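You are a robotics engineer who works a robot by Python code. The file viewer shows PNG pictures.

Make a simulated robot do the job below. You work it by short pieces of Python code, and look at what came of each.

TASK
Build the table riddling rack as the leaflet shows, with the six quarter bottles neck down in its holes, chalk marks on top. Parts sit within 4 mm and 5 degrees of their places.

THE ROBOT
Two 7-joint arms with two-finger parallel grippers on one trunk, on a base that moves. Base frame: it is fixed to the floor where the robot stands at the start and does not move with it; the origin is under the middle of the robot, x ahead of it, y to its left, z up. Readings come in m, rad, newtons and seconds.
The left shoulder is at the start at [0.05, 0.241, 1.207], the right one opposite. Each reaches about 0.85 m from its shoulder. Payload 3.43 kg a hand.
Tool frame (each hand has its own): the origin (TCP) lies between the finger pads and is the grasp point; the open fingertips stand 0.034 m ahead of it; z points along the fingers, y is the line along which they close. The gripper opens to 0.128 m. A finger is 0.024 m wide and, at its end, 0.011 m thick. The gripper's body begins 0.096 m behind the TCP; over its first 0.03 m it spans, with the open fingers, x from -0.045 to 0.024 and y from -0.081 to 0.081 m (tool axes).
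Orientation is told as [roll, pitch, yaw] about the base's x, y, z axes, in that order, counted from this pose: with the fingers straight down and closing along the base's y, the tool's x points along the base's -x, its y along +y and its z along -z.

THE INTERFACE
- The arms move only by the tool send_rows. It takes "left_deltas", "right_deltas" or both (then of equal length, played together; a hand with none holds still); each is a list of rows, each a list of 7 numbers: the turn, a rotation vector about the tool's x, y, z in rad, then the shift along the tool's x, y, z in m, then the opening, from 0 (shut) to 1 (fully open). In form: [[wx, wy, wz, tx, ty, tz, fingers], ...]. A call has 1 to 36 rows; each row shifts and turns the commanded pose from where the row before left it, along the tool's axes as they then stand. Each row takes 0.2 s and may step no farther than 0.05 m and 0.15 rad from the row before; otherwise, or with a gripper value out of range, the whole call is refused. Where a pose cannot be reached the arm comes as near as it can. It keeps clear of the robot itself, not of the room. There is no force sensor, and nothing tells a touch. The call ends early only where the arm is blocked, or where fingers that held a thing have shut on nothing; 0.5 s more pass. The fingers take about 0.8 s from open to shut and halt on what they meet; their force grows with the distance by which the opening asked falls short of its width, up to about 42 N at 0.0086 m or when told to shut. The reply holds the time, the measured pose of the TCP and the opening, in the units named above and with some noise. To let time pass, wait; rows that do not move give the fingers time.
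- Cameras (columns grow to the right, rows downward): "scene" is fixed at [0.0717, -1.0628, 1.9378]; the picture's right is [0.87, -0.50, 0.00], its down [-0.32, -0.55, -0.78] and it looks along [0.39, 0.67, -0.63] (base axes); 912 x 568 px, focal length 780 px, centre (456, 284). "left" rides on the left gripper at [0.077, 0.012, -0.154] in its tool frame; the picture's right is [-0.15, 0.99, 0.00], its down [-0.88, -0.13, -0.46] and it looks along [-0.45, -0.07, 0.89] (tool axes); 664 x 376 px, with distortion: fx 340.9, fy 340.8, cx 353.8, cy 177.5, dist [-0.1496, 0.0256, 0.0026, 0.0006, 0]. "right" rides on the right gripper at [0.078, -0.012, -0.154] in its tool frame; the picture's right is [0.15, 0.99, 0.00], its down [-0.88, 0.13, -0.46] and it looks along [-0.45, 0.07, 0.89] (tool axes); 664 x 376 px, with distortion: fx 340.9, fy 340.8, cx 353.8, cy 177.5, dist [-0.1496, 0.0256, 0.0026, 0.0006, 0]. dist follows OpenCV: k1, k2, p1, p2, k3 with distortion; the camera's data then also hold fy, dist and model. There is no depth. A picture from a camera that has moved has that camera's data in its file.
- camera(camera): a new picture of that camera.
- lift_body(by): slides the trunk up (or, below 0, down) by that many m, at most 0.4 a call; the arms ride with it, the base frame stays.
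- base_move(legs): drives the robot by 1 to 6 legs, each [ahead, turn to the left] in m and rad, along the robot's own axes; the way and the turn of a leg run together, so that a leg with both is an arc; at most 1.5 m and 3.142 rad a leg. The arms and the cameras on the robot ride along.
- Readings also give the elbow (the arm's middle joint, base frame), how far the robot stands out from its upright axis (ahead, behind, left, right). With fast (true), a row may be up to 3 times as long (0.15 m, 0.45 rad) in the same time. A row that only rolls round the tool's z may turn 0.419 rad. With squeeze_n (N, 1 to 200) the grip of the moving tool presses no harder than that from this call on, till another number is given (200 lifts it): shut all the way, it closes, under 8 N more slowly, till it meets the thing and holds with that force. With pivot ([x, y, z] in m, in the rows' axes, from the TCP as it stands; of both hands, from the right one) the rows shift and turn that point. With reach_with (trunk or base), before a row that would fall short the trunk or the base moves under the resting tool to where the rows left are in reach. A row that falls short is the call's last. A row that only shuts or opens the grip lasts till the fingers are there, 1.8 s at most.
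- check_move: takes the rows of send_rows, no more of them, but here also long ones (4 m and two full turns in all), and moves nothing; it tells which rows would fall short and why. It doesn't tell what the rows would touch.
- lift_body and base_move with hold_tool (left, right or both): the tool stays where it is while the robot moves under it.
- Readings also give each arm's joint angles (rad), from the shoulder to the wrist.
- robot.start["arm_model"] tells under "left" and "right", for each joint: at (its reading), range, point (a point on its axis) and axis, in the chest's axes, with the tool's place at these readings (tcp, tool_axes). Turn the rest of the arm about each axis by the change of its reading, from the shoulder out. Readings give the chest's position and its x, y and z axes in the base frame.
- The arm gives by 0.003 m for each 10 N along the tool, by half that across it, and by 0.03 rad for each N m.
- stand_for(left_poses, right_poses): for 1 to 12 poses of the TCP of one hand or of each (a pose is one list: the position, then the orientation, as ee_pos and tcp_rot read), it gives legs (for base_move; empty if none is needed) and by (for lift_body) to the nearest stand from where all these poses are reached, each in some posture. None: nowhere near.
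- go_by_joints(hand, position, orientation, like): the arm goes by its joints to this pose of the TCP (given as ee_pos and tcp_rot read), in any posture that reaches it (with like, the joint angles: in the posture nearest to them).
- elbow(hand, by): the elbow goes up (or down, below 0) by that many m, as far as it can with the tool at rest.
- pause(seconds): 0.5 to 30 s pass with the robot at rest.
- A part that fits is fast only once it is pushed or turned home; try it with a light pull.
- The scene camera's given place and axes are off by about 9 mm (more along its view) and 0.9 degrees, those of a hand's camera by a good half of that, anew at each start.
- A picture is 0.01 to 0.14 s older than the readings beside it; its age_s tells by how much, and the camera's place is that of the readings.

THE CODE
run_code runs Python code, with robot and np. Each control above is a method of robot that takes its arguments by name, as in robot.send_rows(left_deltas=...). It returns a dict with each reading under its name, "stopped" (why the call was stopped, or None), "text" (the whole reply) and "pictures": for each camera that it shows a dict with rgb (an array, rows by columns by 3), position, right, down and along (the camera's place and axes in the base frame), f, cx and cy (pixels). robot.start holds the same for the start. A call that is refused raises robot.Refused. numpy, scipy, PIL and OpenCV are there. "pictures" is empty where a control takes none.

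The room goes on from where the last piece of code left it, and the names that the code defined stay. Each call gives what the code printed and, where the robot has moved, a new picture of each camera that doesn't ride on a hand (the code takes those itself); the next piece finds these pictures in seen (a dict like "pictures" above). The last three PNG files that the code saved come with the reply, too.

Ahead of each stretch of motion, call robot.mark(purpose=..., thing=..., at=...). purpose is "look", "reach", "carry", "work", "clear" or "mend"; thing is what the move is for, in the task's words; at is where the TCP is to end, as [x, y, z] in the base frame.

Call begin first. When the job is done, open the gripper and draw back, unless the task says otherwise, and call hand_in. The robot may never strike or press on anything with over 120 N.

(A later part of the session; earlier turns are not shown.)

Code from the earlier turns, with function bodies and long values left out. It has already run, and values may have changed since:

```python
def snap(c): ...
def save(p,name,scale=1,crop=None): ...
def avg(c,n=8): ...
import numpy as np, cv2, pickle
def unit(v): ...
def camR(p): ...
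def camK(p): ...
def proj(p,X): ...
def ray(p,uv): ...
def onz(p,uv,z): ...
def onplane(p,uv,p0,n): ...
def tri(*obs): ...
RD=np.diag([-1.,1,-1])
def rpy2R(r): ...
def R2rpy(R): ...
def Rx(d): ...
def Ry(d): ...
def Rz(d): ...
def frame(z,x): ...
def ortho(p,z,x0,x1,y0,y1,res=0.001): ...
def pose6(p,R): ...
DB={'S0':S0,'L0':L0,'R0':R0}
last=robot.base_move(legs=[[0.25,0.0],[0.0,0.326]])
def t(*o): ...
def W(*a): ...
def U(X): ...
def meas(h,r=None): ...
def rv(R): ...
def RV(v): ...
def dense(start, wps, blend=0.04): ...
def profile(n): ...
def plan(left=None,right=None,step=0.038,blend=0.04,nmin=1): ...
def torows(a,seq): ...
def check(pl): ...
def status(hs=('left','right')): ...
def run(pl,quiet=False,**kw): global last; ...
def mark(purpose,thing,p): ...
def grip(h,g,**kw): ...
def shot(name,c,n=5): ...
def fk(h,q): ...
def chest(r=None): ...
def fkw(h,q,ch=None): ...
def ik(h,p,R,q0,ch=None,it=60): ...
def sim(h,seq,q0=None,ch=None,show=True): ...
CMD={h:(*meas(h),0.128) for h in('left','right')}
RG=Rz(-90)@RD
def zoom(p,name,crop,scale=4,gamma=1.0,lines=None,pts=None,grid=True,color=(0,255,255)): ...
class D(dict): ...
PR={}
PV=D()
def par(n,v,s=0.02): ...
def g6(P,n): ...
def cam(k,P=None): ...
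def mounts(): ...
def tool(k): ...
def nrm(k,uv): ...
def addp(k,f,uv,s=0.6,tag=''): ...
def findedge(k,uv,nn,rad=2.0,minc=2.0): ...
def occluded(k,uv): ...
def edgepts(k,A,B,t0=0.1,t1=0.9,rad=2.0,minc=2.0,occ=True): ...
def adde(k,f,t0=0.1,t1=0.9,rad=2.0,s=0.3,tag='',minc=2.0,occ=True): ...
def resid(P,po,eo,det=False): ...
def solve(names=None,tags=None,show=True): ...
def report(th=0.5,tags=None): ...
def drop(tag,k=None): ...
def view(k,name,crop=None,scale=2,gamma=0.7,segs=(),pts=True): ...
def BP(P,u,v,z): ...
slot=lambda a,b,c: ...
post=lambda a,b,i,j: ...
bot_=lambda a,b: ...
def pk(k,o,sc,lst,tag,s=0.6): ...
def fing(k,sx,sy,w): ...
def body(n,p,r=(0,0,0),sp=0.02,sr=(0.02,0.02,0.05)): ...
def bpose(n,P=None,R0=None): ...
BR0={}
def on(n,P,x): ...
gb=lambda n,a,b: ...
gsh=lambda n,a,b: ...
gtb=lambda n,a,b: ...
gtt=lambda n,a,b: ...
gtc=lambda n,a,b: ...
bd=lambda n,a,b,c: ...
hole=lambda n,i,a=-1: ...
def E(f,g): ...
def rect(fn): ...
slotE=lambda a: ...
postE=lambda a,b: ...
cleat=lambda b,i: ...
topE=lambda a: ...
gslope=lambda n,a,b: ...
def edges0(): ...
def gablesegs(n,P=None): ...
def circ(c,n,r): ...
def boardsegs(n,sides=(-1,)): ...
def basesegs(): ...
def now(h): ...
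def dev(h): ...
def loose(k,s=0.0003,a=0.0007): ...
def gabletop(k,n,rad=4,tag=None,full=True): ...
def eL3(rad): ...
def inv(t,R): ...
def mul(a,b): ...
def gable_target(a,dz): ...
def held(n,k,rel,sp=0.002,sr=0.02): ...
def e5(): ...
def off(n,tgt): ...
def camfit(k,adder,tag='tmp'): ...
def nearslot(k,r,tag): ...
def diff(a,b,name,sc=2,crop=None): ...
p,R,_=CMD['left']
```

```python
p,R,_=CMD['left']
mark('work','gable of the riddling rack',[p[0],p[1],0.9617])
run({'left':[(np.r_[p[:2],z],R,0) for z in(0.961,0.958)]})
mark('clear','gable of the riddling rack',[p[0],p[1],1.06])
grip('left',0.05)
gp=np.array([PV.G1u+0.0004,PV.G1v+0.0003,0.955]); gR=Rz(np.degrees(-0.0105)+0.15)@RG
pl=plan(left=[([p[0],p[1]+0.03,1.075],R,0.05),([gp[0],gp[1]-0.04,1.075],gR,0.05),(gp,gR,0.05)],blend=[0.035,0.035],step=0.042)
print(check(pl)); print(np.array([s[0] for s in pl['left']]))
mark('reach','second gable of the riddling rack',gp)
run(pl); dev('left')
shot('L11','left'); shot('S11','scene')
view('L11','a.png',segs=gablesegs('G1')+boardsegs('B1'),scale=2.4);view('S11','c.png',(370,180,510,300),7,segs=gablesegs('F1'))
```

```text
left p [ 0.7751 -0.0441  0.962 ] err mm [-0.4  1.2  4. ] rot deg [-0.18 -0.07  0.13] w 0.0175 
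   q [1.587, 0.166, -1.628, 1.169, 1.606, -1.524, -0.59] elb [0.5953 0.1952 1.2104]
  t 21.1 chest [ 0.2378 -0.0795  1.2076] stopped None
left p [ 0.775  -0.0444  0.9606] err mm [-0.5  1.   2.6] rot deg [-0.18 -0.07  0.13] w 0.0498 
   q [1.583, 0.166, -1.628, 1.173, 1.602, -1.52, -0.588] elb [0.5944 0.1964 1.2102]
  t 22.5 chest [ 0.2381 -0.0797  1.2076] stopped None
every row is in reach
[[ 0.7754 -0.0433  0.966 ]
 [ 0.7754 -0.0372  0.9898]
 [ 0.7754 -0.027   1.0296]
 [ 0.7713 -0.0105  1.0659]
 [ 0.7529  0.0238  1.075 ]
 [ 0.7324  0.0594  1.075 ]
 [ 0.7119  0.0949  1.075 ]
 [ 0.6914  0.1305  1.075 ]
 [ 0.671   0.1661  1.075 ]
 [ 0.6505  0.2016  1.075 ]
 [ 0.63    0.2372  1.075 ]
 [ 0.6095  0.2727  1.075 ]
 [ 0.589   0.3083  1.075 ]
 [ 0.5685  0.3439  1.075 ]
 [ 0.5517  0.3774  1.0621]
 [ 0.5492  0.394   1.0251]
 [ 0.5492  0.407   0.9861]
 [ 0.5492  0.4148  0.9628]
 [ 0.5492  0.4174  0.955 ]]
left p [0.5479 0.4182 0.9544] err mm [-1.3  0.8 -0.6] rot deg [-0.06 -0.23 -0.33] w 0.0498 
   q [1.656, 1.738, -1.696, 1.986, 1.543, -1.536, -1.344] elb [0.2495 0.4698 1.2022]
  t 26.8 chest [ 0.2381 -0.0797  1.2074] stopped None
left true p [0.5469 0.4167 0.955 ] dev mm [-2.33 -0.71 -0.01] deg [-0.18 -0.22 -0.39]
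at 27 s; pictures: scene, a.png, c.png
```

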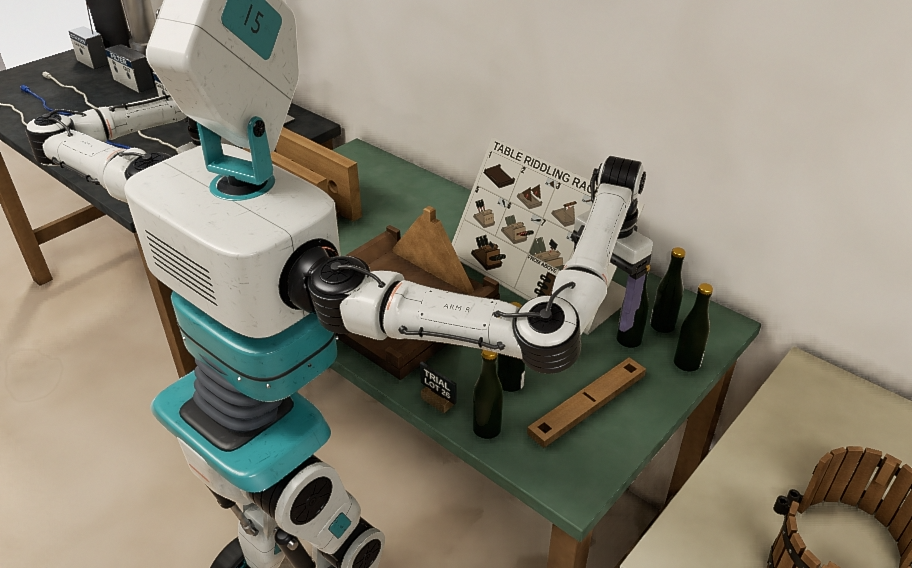

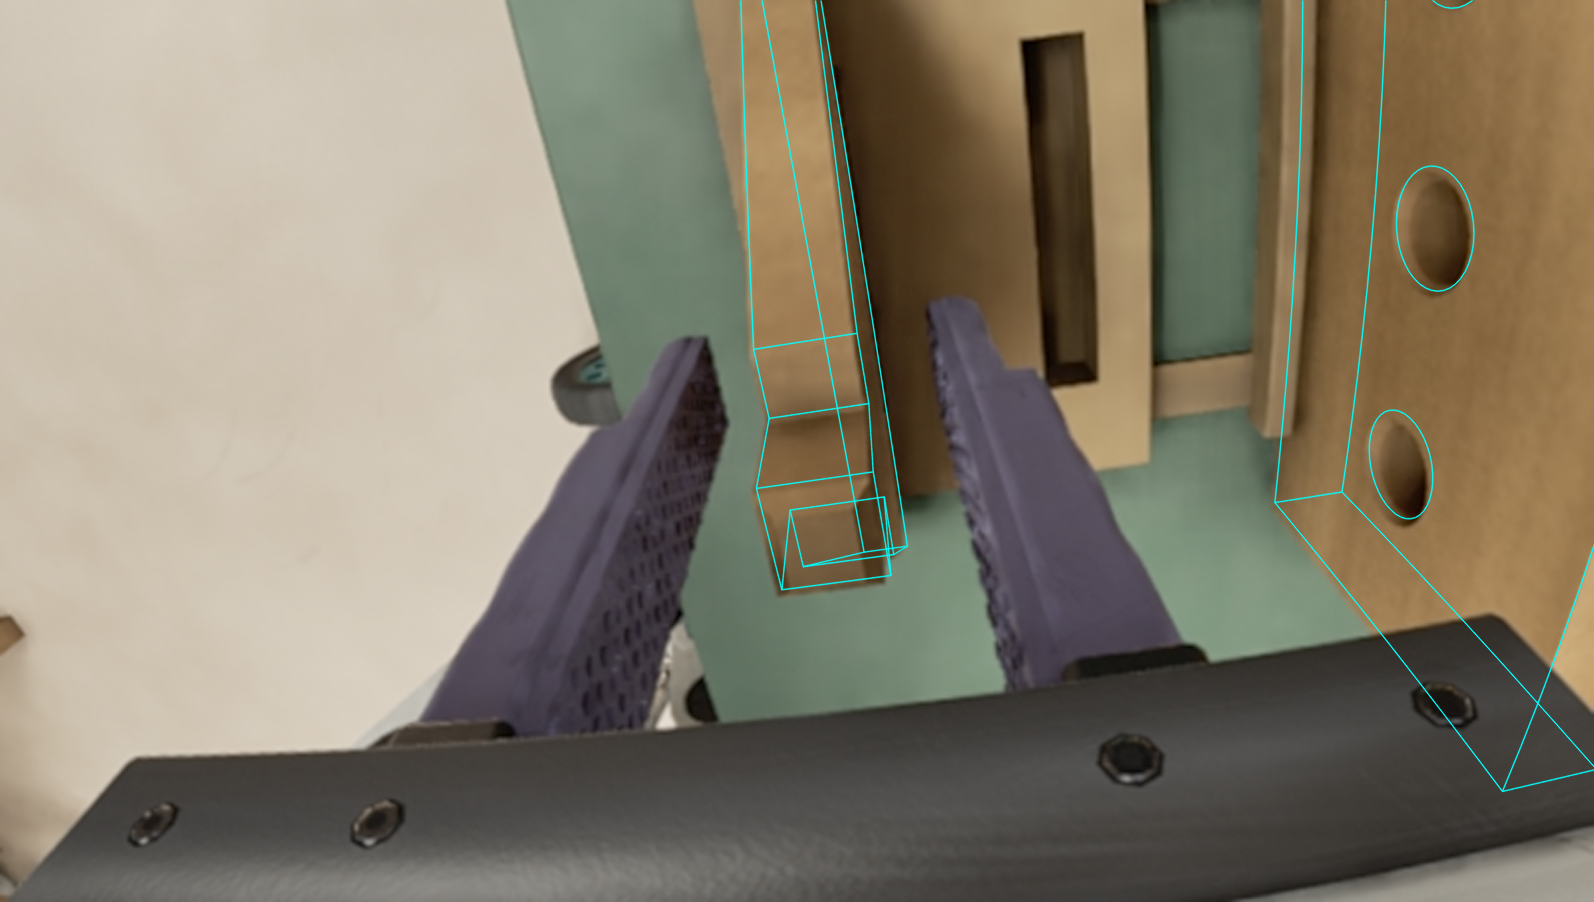

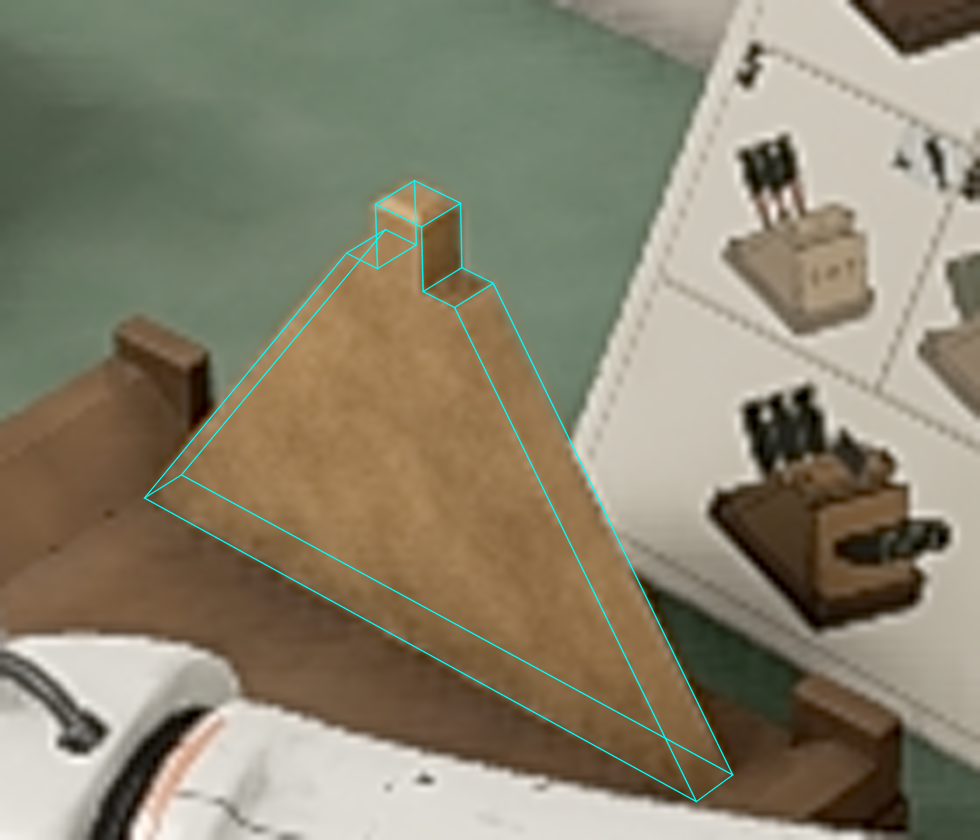

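```python
p,R,_=CMD['left']
mark('reach','second gable of the riddling rack',p)
grip('left',0.0)
assert 0.015<last['left_grip_width']<0.02
hp=BP(PV,-PV.su,0,PV.zb+0.031+0.131)+[0,0.0002,0]; hR=RV([0,0,PV.byaw])@RG
pl=plan(left=[(p+[0,0,0.095],R,0),(np.r_[hp[:2],p[2]+0.095],hR,0),(hp,hR,0)],blend=[0.04,0.025],step=0.04)
print(check(pl))
mark('carry','second gable of the riddling rack',hp-[0,0,0.031])
run(pl); dev('left')
shot('L12','left');shot('S12','scene'); mounts()
BR0['H2']=RV([0,0,PV.byaw]); body('H2',hp-[0,0,0.131],sp=.002,sr=.01)
sg=basesegs()+gablesegs('H2')+gablesegs('F1')
view('L12','a.png',segs=sg,scale=2.4)
```

```text
left p [0.548  0.4184 0.9543] err mm [-1.3  1.  -0.7] rot deg [-0.12 -0.23  0.02] w 0.018 
   q [1.655, 1.74, -1.695, 1.986, 1.543, -1.534, -1.339] elb [0.2495 0.4698 1.2022]
  t 27.7 chest [ 0.2381 -0.0797  1.2074] stopped None
every row is in reach
left p [ 0.5303 -0.042   0.9925] err mm [-1.2  0.4  0.8] rot deg [-0.12 -0.17 -0.22] w 0.018 
   q [1.733, 0.356, -1.635, 2.178, 1.688, -1.478, 0.216] elb [0.5773 0.2543 1.2569]
  t 31.7 chest [ 0.2383 -0.0797  1.2076] stopped None
left true p [ 0.5298 -0.0426  0.9923] dev mm [-1.66 -0.15  0.61] deg [-0.03 -0.16 -0.24]
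at 32 s; pictures: scene, a.png
```

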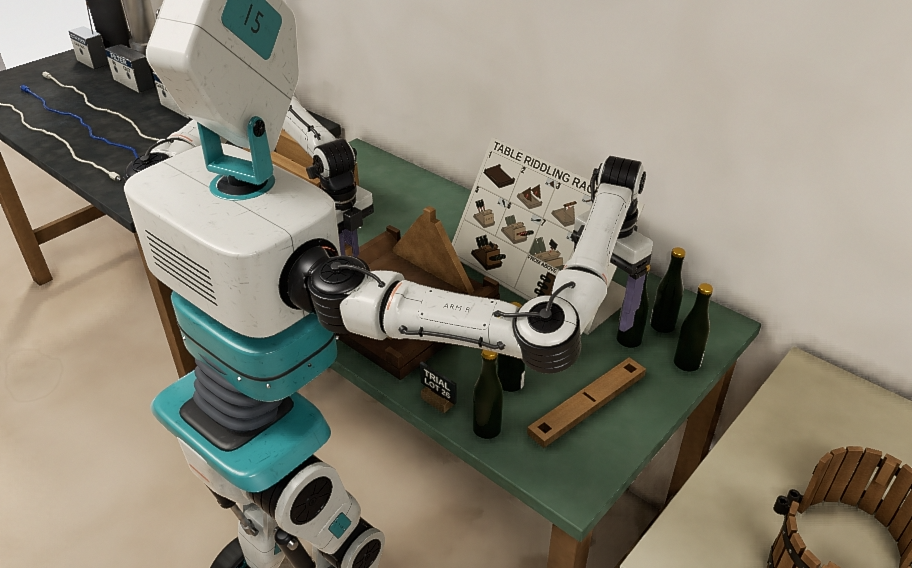

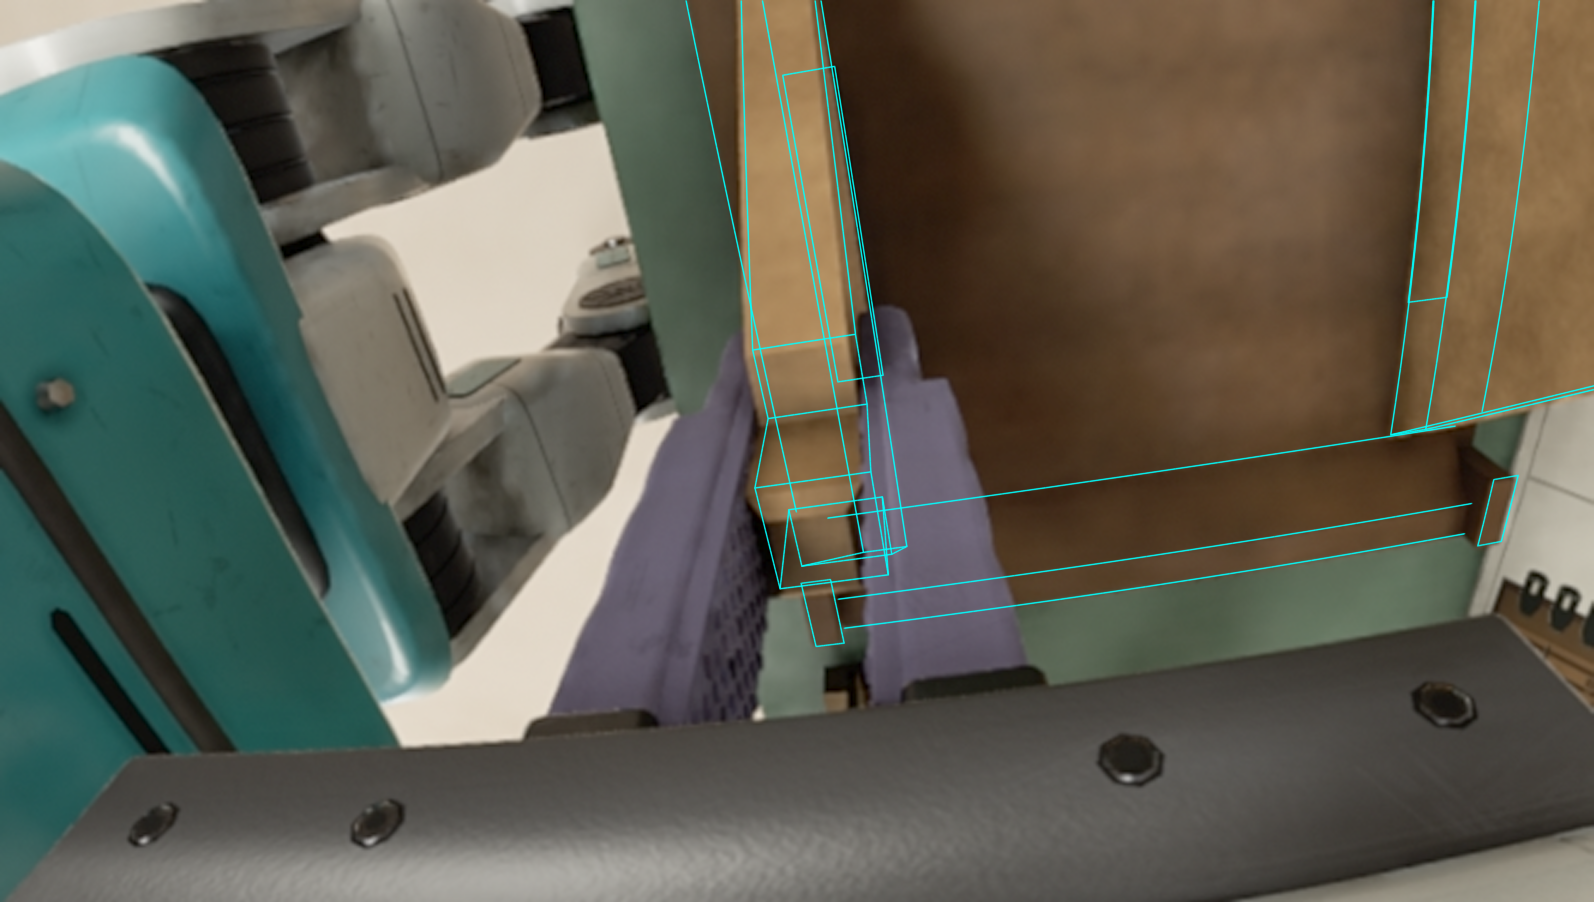

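```python
for k in ['L0','L1','L2','L3','R0','R1','L5','R5']:
    for i in range(3): PR[k+'_%d'%i]=(0,0.0006)
def loose(k,s=0.0006,a=0.0007):
    for i in range(6): par(k+'_%d'%i,0,s if i<3 else a)
loose('L12');loose('L11')
for i,s in zip('uvz',(.0003,.0004,.0001)): PR['F1'+i]=(PR['F1'+i][0],0.002)
def e12(r):
    k='L12';drop('e.',k);drop('e.','L11');drop('e.','S11');n='H2'
    for a in(-1,1): adde(k,gslope(n,a,1),.1,.9,r,tag='e.H2s%d'%a)
    for f,nm in((gsh,'x1'),(gtb,'x2'),(gtt,'x3')): adde(k,E(f(n,-1,1),f(n,1,1)),.2,.8,r,tag='e.H2'+nm,minc=1.2)
    adde(k,topE(-1),.4,.95,r,tag='e.top'); adde(k,cleat(-1,2),.3,.95,r,tag='e.cl2')
    adde(k,E(slot(1,-1,-1),slot(1,-1,1)),0,1,r,tag='e.slot'); adde(k,E(gb('F1',-1,-1),gb('F1',-1,1)),.02,.98,r,tag='e.F1b'); adde(k,gslope('F1',1,-1),.05,.9,r,tag='e.F1s')
    adde(k,postE(1,-1)[2],.2,.8,r,tag='e.post'); adde(k,postE(-1,-1)[2],.3,.8,r,tag='e.post2')
    gabletop('L11','G1',r)
    adde('L11',E(bd('B1',-1,-1,0),bd('B1',-1,-1,1)),rad=r,tag='e.B1s')
    adde('S11',gslope('F1',-1,1),tag='e.F1a');adde('S11',gslope('F1',1,-1),tag='e.F1b');adde('S11',E(gb('F1',-1,1),gb('F1',-1,-1)),tag='e.F1c')
e12(3.5);solve(show=False);e12(2);solve();report(0.6)
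off('H2',(BP(PV,-PV.su,0,PV.zb),RV([0,0,PV.byaw])));off('F1',(BP(PV,PV.su,0,PV.zb),RV([0,0,PV.byaw])))
print(g6(PV,'L12_')*1e3)
```

```text
cost 187.5 n 2533
left0 0.0063(0.4); left1 -0.0006(0.5); left2 0.0106(1.0); left3 0.0065(0.9); left4 -0.0012(0.8); left5 0.0061(1.0); right0 -0.0013(0.8); right1 0.0031(0.8); right2 0.0032(1.2); right3 0.0105(1.6); right4 -0.0022(1.7); right5 0.0009(1.1); scene0 -0.0065(3.6); scene1 0.0036(4.3); scene2 -0.0008(2.8); scene3 0.0091(2.4); scene4 0.0080(2.0); scene5 0.0073(1.1); bu 0.6535(0.4); bv -0.0440(0.3); byaw -0.0129(1.0); zt 0.8001(1.1); zb 0.8294(1.0); bl 0.1599(0.2); bw 0.1751(0.4); su 0.1220(0.2); sw 0.0094(0.1); sl 0.0605(0.1); zp 0.8601(1.0); pv0 0.1361(0.3); pv1 0.1718(0.3); pu0 0.1468(0.3); pu1 0.1597(0.3); fx 0.0117(0.2); fz 0.0334(0.9); fy 0.0005(0.3); G1u 0.5489(0.4); G1a -0.0009(1.3); G1v 0.4174(0.5); G1b -0.0002(1.4); G1z 0.8239(1.0); G1c -0.0103(1.5); G2u 0.6286(0.3); G2a -0.0010(1.5); G2v 0.4165(0.5); G2b 0.0008(1.3); G2z 0.8239(1.0); G2c -0.0111(1.3); B1u 0.7391(0.5); B1a 0.0005(1.8); B1v 0.4149(0.9); B1b -0.0000(2.6); B1z 0.8042(1.3); B1c -0.0108(1.8); B2u 0.8393(0.6); B2a 0.0004(1.7); B2v 0.4142(0.9); B2b -0.0013(2.9); B2z 0.8040(1.3); B2c -0.0103(2.1); gt 0.0090(0.0); gw 0.1249(0.3); gh 0.1448(0.4); gs 0.0232(0.2); tv 0.0098(0.2); th 0.0267(0.3); tc 0.0025(0.3); dt 0.0162(0.1); dl 0.1448(0.8); dh 0.1595(0.9); hz 0.0803(1.2); hp 0.0788(1.0); hr 0.0180(20.0); cv0 0.1254(0.2); cv1 0.1549(0.2); cz 0.8503(1.0); H1u 0.7745(0.5); H1a 0.0005(3.8); H1v -0.0474(0.6); H1b 0.0001(3.5); H1z 0.8605(1.0); H1c -0.0043(3.5); F1u 0.7747(0.5); F1a -0.0085(4.7); F1v -0.0457(0.4); F1b 0.0034(7.5); F1z 0.8302(1.0); F1c -0.0075(4.4); H2u 0.5308(0.9); H2a 0.0010(5.5); H2v -0.0428(0.8); H2b -0.0029(5.4); H2z 0.8615(1.1); H2c -0.0001(7.0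)
L1 base9 pt [ 1.22 -0.35]
R1 brd0 pt [-1.27  0.21]
R1 brd1 pt [-0.32  2.05]
L0 e.cl1-1 edge n 8 mean -0.40 sd 1.16
L1 e.cl1-1 edge n 20 mean 0.05 sd 1.12
L3 e.G1s-1 edge n 25 mean -0.30 sd 0.74
L3 e.G2x1 edge n 8 mean 0.18 sd 0.61
L12 e.F1s edge n 18 mean -0.06 sd 0.69
L11 e.G1x1 edge n 6 mean 0.14 sd 0.64
offset mm [-0.73 -0.35 32.02] deg [ 0.06 -0.17  0.01]
offset mm [-0.8  -0.12  0.74] deg [-0.48  0.2  -0.42]
[ 0.1651  0.0664  0.2775 -0.0976  0.7115 -2.4336]
at 32 s; pictures: none, as the robot has not moved
```

```python
p,R,_=CMD['left']; p=p+[0.0008,0.0003,0]
mark('carry','second gable of the riddling rack',p-[0,0,0.031])
run({'left':[(p-[0,0,d],R,0) for d in(0.003,0.007,0.012,0.018)]}); d=dev('left')
assert d[2]<0.003
mark('work','second gable of the riddling rack',p-[0,0,0.031])
run({'left':[(p-[0,0,d],R,0) for d in(0.024,0.030,0.035,0.039,0.041)]}); d=dev('left')
shot('L13','left')
BR0['F2']=RV([0,0,PV.byaw]); body('F2',BP(PV,-PV.su,0,PV.zb),sp=.002,sr=.01)
view('L13','a.png',segs=basesegs()+gablesegs('F2')+gablesegs('F1'),scale=2.4)
```

```text
left p [ 0.5308 -0.0407  0.975 ] err mm [-1.5  1.4  1.3] rot deg [-0.17 -0.17 -0.22] w 0.018 
   q [1.7, 0.358, -1.669, 2.182, 1.637, -1.456, 0.218] elb [0.5798 0.255  1.2467]
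  t 33.0 chest [ 0.2383 -0.0796  1.2076] stopped None
left true p [ 0.5303 -0.0414  0.9749] dev mm [-1.97  0.73  1.22] deg [-0.13 -0.16 -0.03]
left p [ 0.5315 -0.0412  0.9612] err mm [-0.8  1.  10.5] rot deg [ 0.    0.17 -0.17] w 0.018 
   q [1.67, 0.354, -1.696, 2.171, 1.599, -1.442, 0.213] elb [0.5816 0.2534 1.2314]
  t 34.3 chest [ 0.2356 -0.0796  1.2059] stopped None
left true p [ 0.5312 -0.0411  0.9596] dev mm [-1.09  1.06  8.93] deg [-0.09  0.14 -0.23]
at 34 s; pictures: scene, a.png
```

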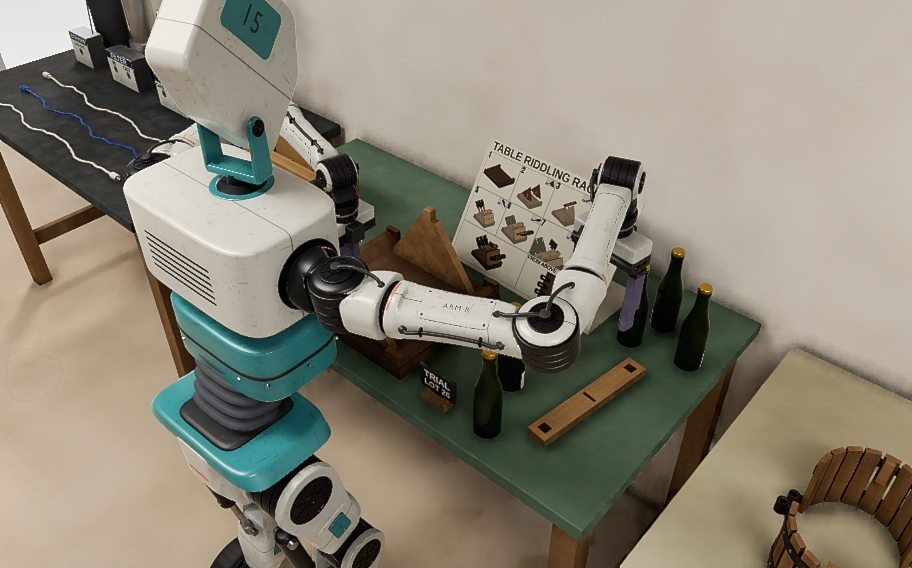

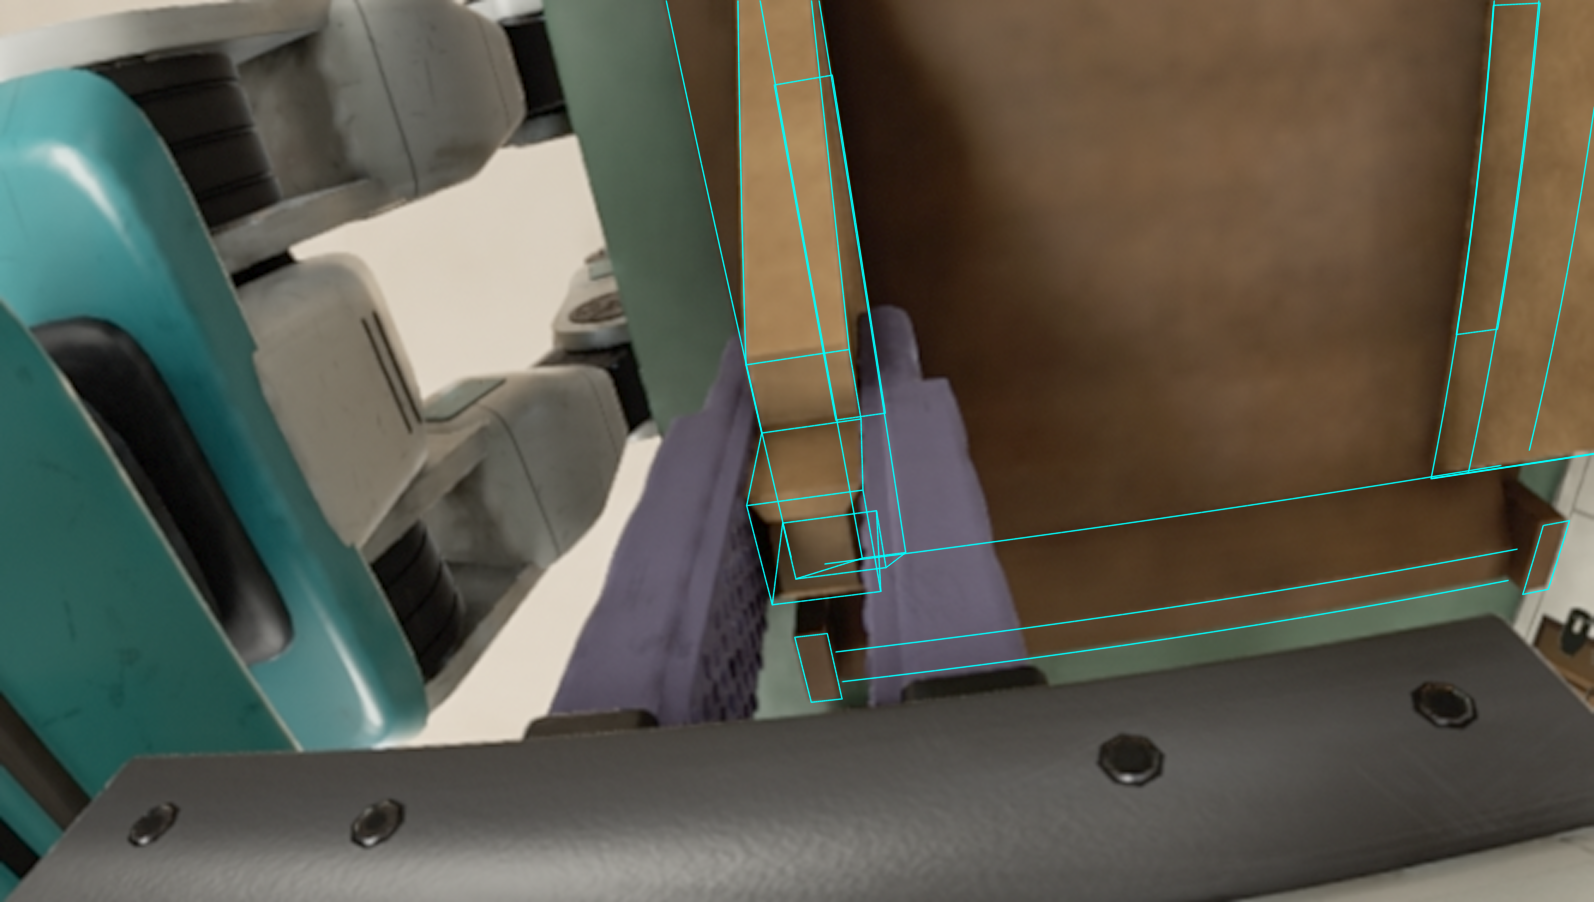

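```python
shot('R13','right')
body('RB',(.677,-.544,.80),(0,0,np.radians(-9.1)),sp=(.01,.01,.001),sr=(.001,.001,.05))
for n,v in dict(rl=.144,rw=.0215,rh=.026,mu=.122,mw=.0095,ml=.0105,kw=.003,kl=.015).items(): par(n,v)
rcn=lambda n,a,b,c=1:(lambda P:on(n,P,(a*P.rl,b*P.rw,c*P.rh)))
rmo=lambda n,e,a,b:(lambda P:on(n,P,(e*P.mu+a*P.mw,b*P.ml,P.rh)))
rsl=lambda n,a,b:(lambda P:on(n,P,(a*P.kw,b*P.kl,P.rh)))
def ridgeE(n): return dict(top=rect(lambda a,b:rcn(n,a,b)),mn=rect(lambda a,b:rmo(n,-1,a,b)),mf=rect(lambda a,b:rmo(n,1,a,b)),sl=rect(lambda a,b:rsl(n,a,b)),bot=rect(lambda a,b:rcn(n,a,b,0)))
def ridgesegs(n): return [e(PV) for l in ridgeE(n).values() for e in l]
pk('S0',(440,230),4,[(rcn('RB',-1,1),(352,790)),(rcn('RB',1,1),(757,510)),(rcn('RB',1,-1),(824,555)),(rcn('RB',-1,-1,0),(420,868))],'ridge')
pk('R5',(0,0),2.4,[(rcn('RB',1,-1),(783,452)),(rcn('RB',1,1),(861,463)),(rmo('RB',1,-1,-1),(809,404)),(rmo('RB',1,1,1),(841,438)),(rsl('RB',-1,-1),(830,195)),(rsl('RB',1,1),(887,217))],'ridge')
pk('R1',(0,0),2.4,[(rcn('RB',1,-1),(112,372)),(rcn('RB',1,1),(174,388))],'ridge')
RN=[n for n in PR if n.startswith('RB')]+['rl','rw','rh','mu','mw','ml','kw','kl']
solve(RN,['ridge'])
def er(r):
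    drop('e.RB'); Q=ridgeE('RB')
    for k,keys in(('R5',['top','mf','sl']),('R1',['top','mf']),('S0',['top','mf','mn'])):
        for key in keys:
            for i,e in enumerate(Q[key]):
                tr=(.15,.85)
                if k=='R1' and key=='top': tr={0:None,1:(.55,.95),2:(.2,.8),3:(.05,.45)}[i]
                if tr: adde(k,e,*tr,rad=r,tag='e.RB%s%d'%(key,i))
    for i in(0,3): adde('S0',Q['bot'][i],rad=r,tag='e.RBb%d'%i)
    adde('R1',Q['bot'][1],.55,.85,rad=r,tag='e.RBb')
er(2);solve(RN,['ridge','e.RB'],False);er(1.5);solve(RN,['ridge','e.RB']);report(.4,['ridge','e.RB'])
view('R5','a.png',(280,0,440,210),5,segs=ridgesegs('RB'));view('R1','b.png',(0,0,130,180),5,segs=ridgesegs('RB'));view('S0','c.png',(515,345,660,460),7,segs=ridgesegs('RB'))
```

```text
cost 8.5 n 38
RBu 0.6851(0.5); RBa -0.0001(1.0); RBv -0.5403(0.4); RBb -0.0001(1.0); RBz 0.8005(1.0); RBc -0.1592(3.6); rl 0.1442(0.6); rw 0.0220(0.4); rh 0.0209(1.2); mu 0.1216(0.8); mw 0.0092(0.6); ml 0.0103(0.6); kw 0.0034(0.5); kl 0.0149(0.5)
cost 58.2 n 326
RBu 0.6849(0.2); RBa -0.0002(1.0); RBv -0.5402(0.1); RBb -0.0013(1.2); RBz 0.8010(0.3); RBc -0.1623(1.1); rl 0.1452(0.2); rw 0.0222(0.1); rh 0.0196(0.3); mu 0.1222(0.2); mw 0.0091(0.1); ml 0.0102(0.1); kw 0.0032(0.2); kl 0.0152(0.2)
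S0 ridge3 pt [-1.05  0.96]
R5 ridge0 pt [-0.79 -0.15]
R5 ridge1 pt [-1.26 -0.47]
R1 ridge1 pt [0.59 1.24]
R5 e.RBmf3 edge n 2 mean 0.46 sd 0.06
R5 e.RBsl0 edge n 5 mean 0.60 sd 0.13
R5 e.RBsl2 edge n 5 mean -0.55 sd 0.06
S0 e.RBtop2 edge n 4 mean 0.52 sd 0.05
S0 e.RBmf0 edge n 2 mean -0.65 sd 0.00
S0 e.RBmf2 edge n 2 mean 0.52 sd 0.12
R1 e.RBb edge n 18 mean 0.14 sd 0.56
at 34 s; pictures: a.png, b.png, c.png
```

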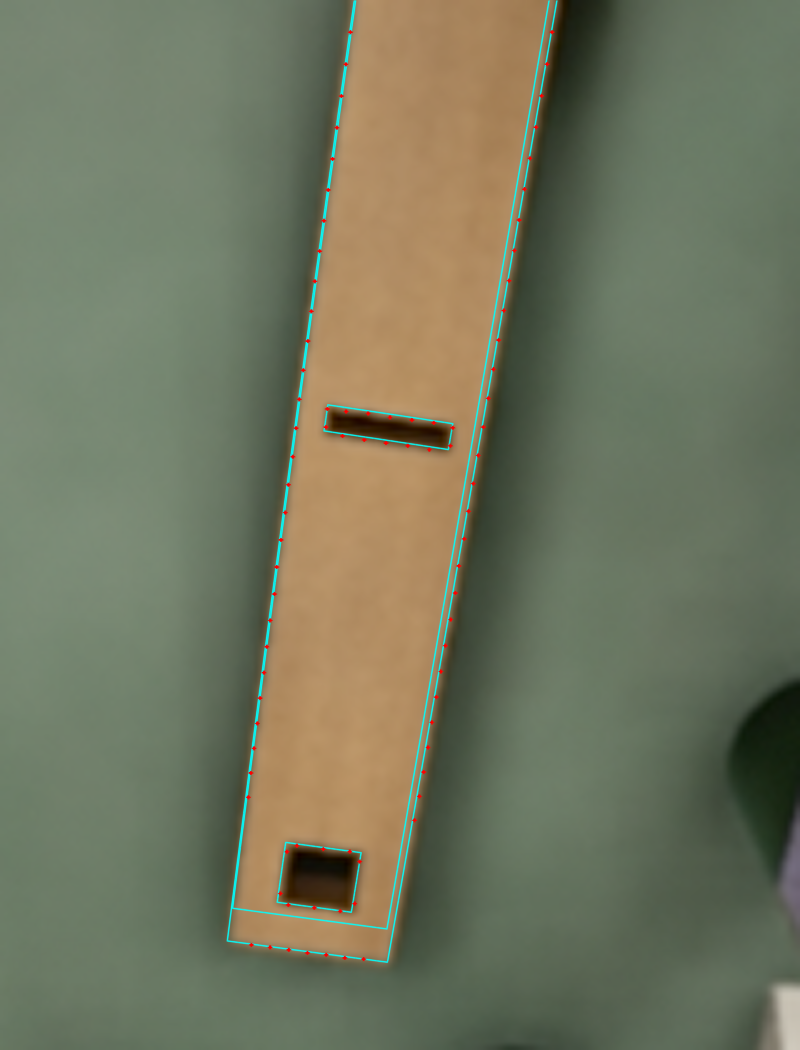

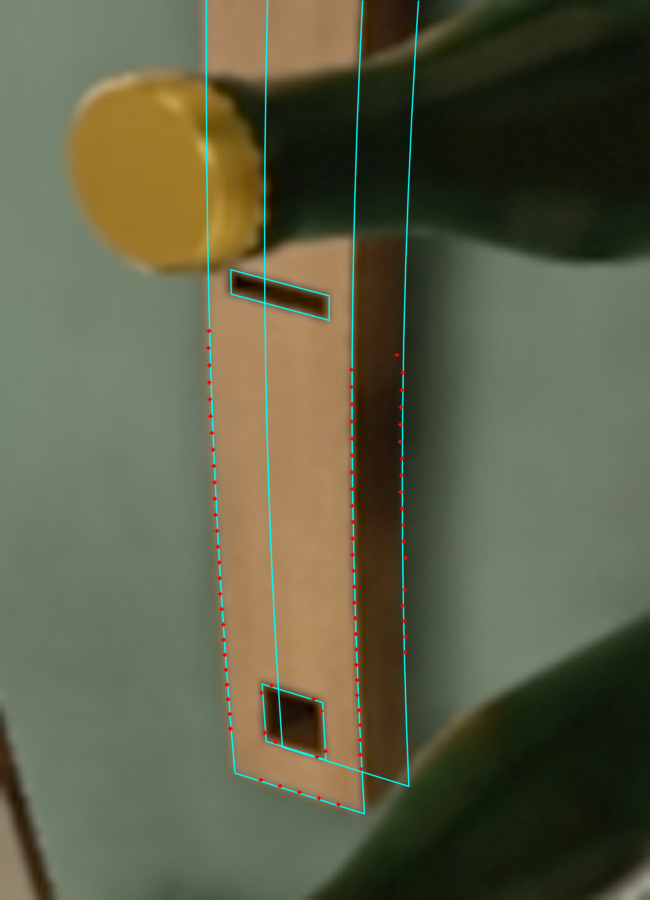

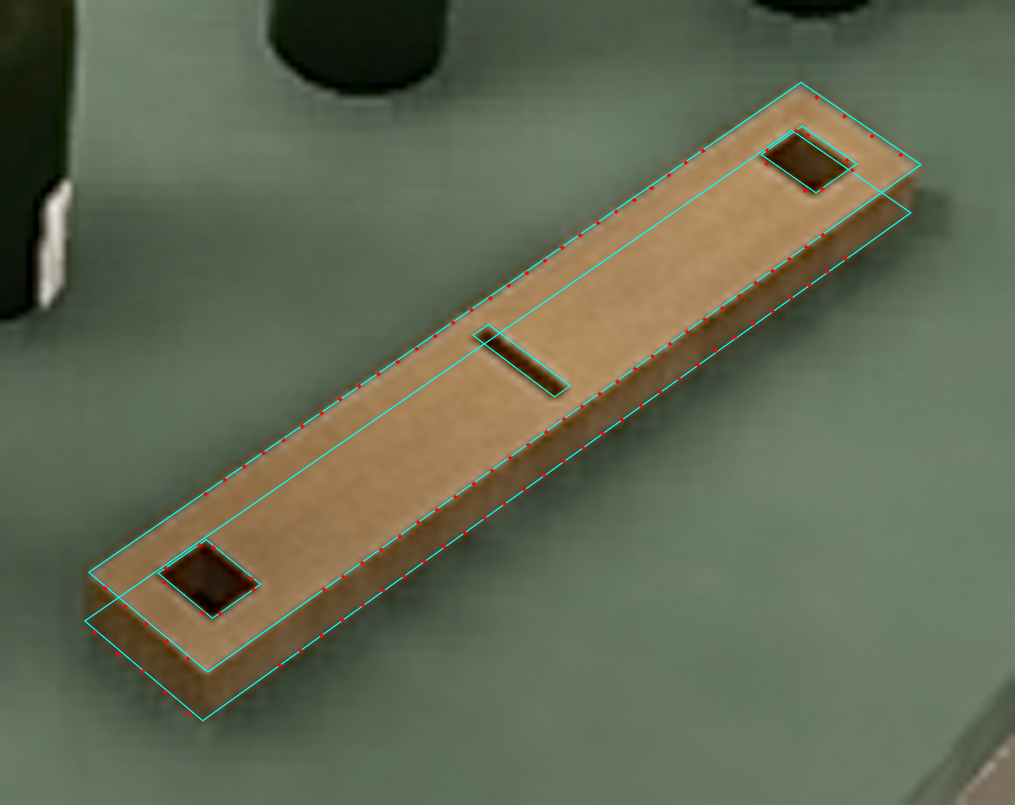

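```python
p,R,_=CMD['left']
mark('clear','second gable of the riddling rack',[p[0],p[1],1.07])
run({'left':[(np.r_[p[:2],0.958],R,0),(np.r_[p[:2],0.958],R,0.05)]})
bp=on('B1',PV,(0,0,PV.dh-0.003))+[0.0005,0,0]; bR=RV([0,0,PV.B1c+0.003])@RG
pl=plan(left=[([p[0],p[1]+0.03,1.075],R,0.055),([bp[0],bp[1]-0.05,1.055],bR,0.065),(bp,bR,0.065)],blend=[0.035,0.03],step=0.042)
rp=np.array([PV.RBu,PV.RBv,0.8385]); rR=RV([0,0,PV.RBc])@RD
def pad(pl):
    n=max(len(s) for s in pl.values())
    return {h:s+[s[-1]]*(n-len(s)) for h,s in pl.items()}
pl.update(plan(right=[(rp+[0,0,0.08],rR,0.075),(rp,rR,0.075)],nmin=len(pl['left'])))
print(check(pl)); print(np.array([s[0] for s in pl['left']]))
mark('reach','ridge bar of the riddling rack (left hand: board)',rp)
run(pl); dev('left'); dev('right')
shot('L14','left'); shot('R14','right'); shot('S14','scene'); mounts()
view('L14','a.png',segs=boardsegs('B1')+boardsegs('B2'),scale=2.4);view('R14','b.png',segs=ridgesegs('RB'),scale=2.4)
```

```text
left p [ 0.5324 -0.0422  0.9606] err mm [ 0.1 -0.1  2.6] rot deg [ 0.    0.17 -0.17] w 0.0498 
   q [1.67, 0.354, -1.696, 2.173, 1.597, -1.442, 0.216] elb [0.5816 0.2534 1.2314]
  t 35.1 chest [ 0.2379 -0.0794  1.2068] stopped None
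every row is in reach
[[ 0.5323 -0.0401  0.966 ]
 [ 0.5323 -0.034   0.9899]
 [ 0.5323 -0.0237  1.0297]
 [ 0.5364 -0.0068  1.0659]
 [ 0.5545  0.0283  1.0729]
 [ 0.5743  0.0643  1.0709]
 [ 0.5941  0.1003  1.069 ]
 [ 0.6139  0.1363  1.0671]
 [ 0.6337  0.1723  1.0652]
 [ 0.6535  0.2083  1.0633]
 [ 0.6733  0.2443  1.0614]
 [ 0.6931  0.2803  1.0595]
 [ 0.7129  0.3163  1.0576]
 [ 0.7321  0.3524  1.0536]
 [ 0.7396  0.3802  1.0261]
 [ 0.7396  0.3995  0.9898]
 [ 0.7396  0.411   0.968 ]
 [ 0.7396  0.4149  0.9607]]
left p [0.74   0.4155 0.9625] err mm [0.4 0.6 1.8] rot deg [-0.23 -0.06  0.13] w 0.064 
   q [1.566, 1.108, -1.593, 1.232, 1.581, -1.545, -1.461] elb [0.4402 0.4294 1.2052]
right p [ 0.6851 -0.5383  0.8384] err mm [ 0.1  2.  -0.1] rot deg [-0.04  0.12  0.23] w 0.077 
   q [1.295, 1.232, -1.634, 1.517, -1.649, 1.246, -2.67] elb [ 0.4088 -0.6041  1.1724]
  t 39.1 chest [ 0.2379 -0.0793  1.2069] stopped None
left true p [0.7393 0.4168 0.9609] dev mm [-0.24  1.91  0.17] deg [-0.24 -0.03  0.16]
right true p [ 0.6866 -0.5385  0.8388] dev mm [1.63 1.68 0.31] deg [-0.11  0.17  0.28]
at 39 s; pictures: scene, a.png, b.png
```

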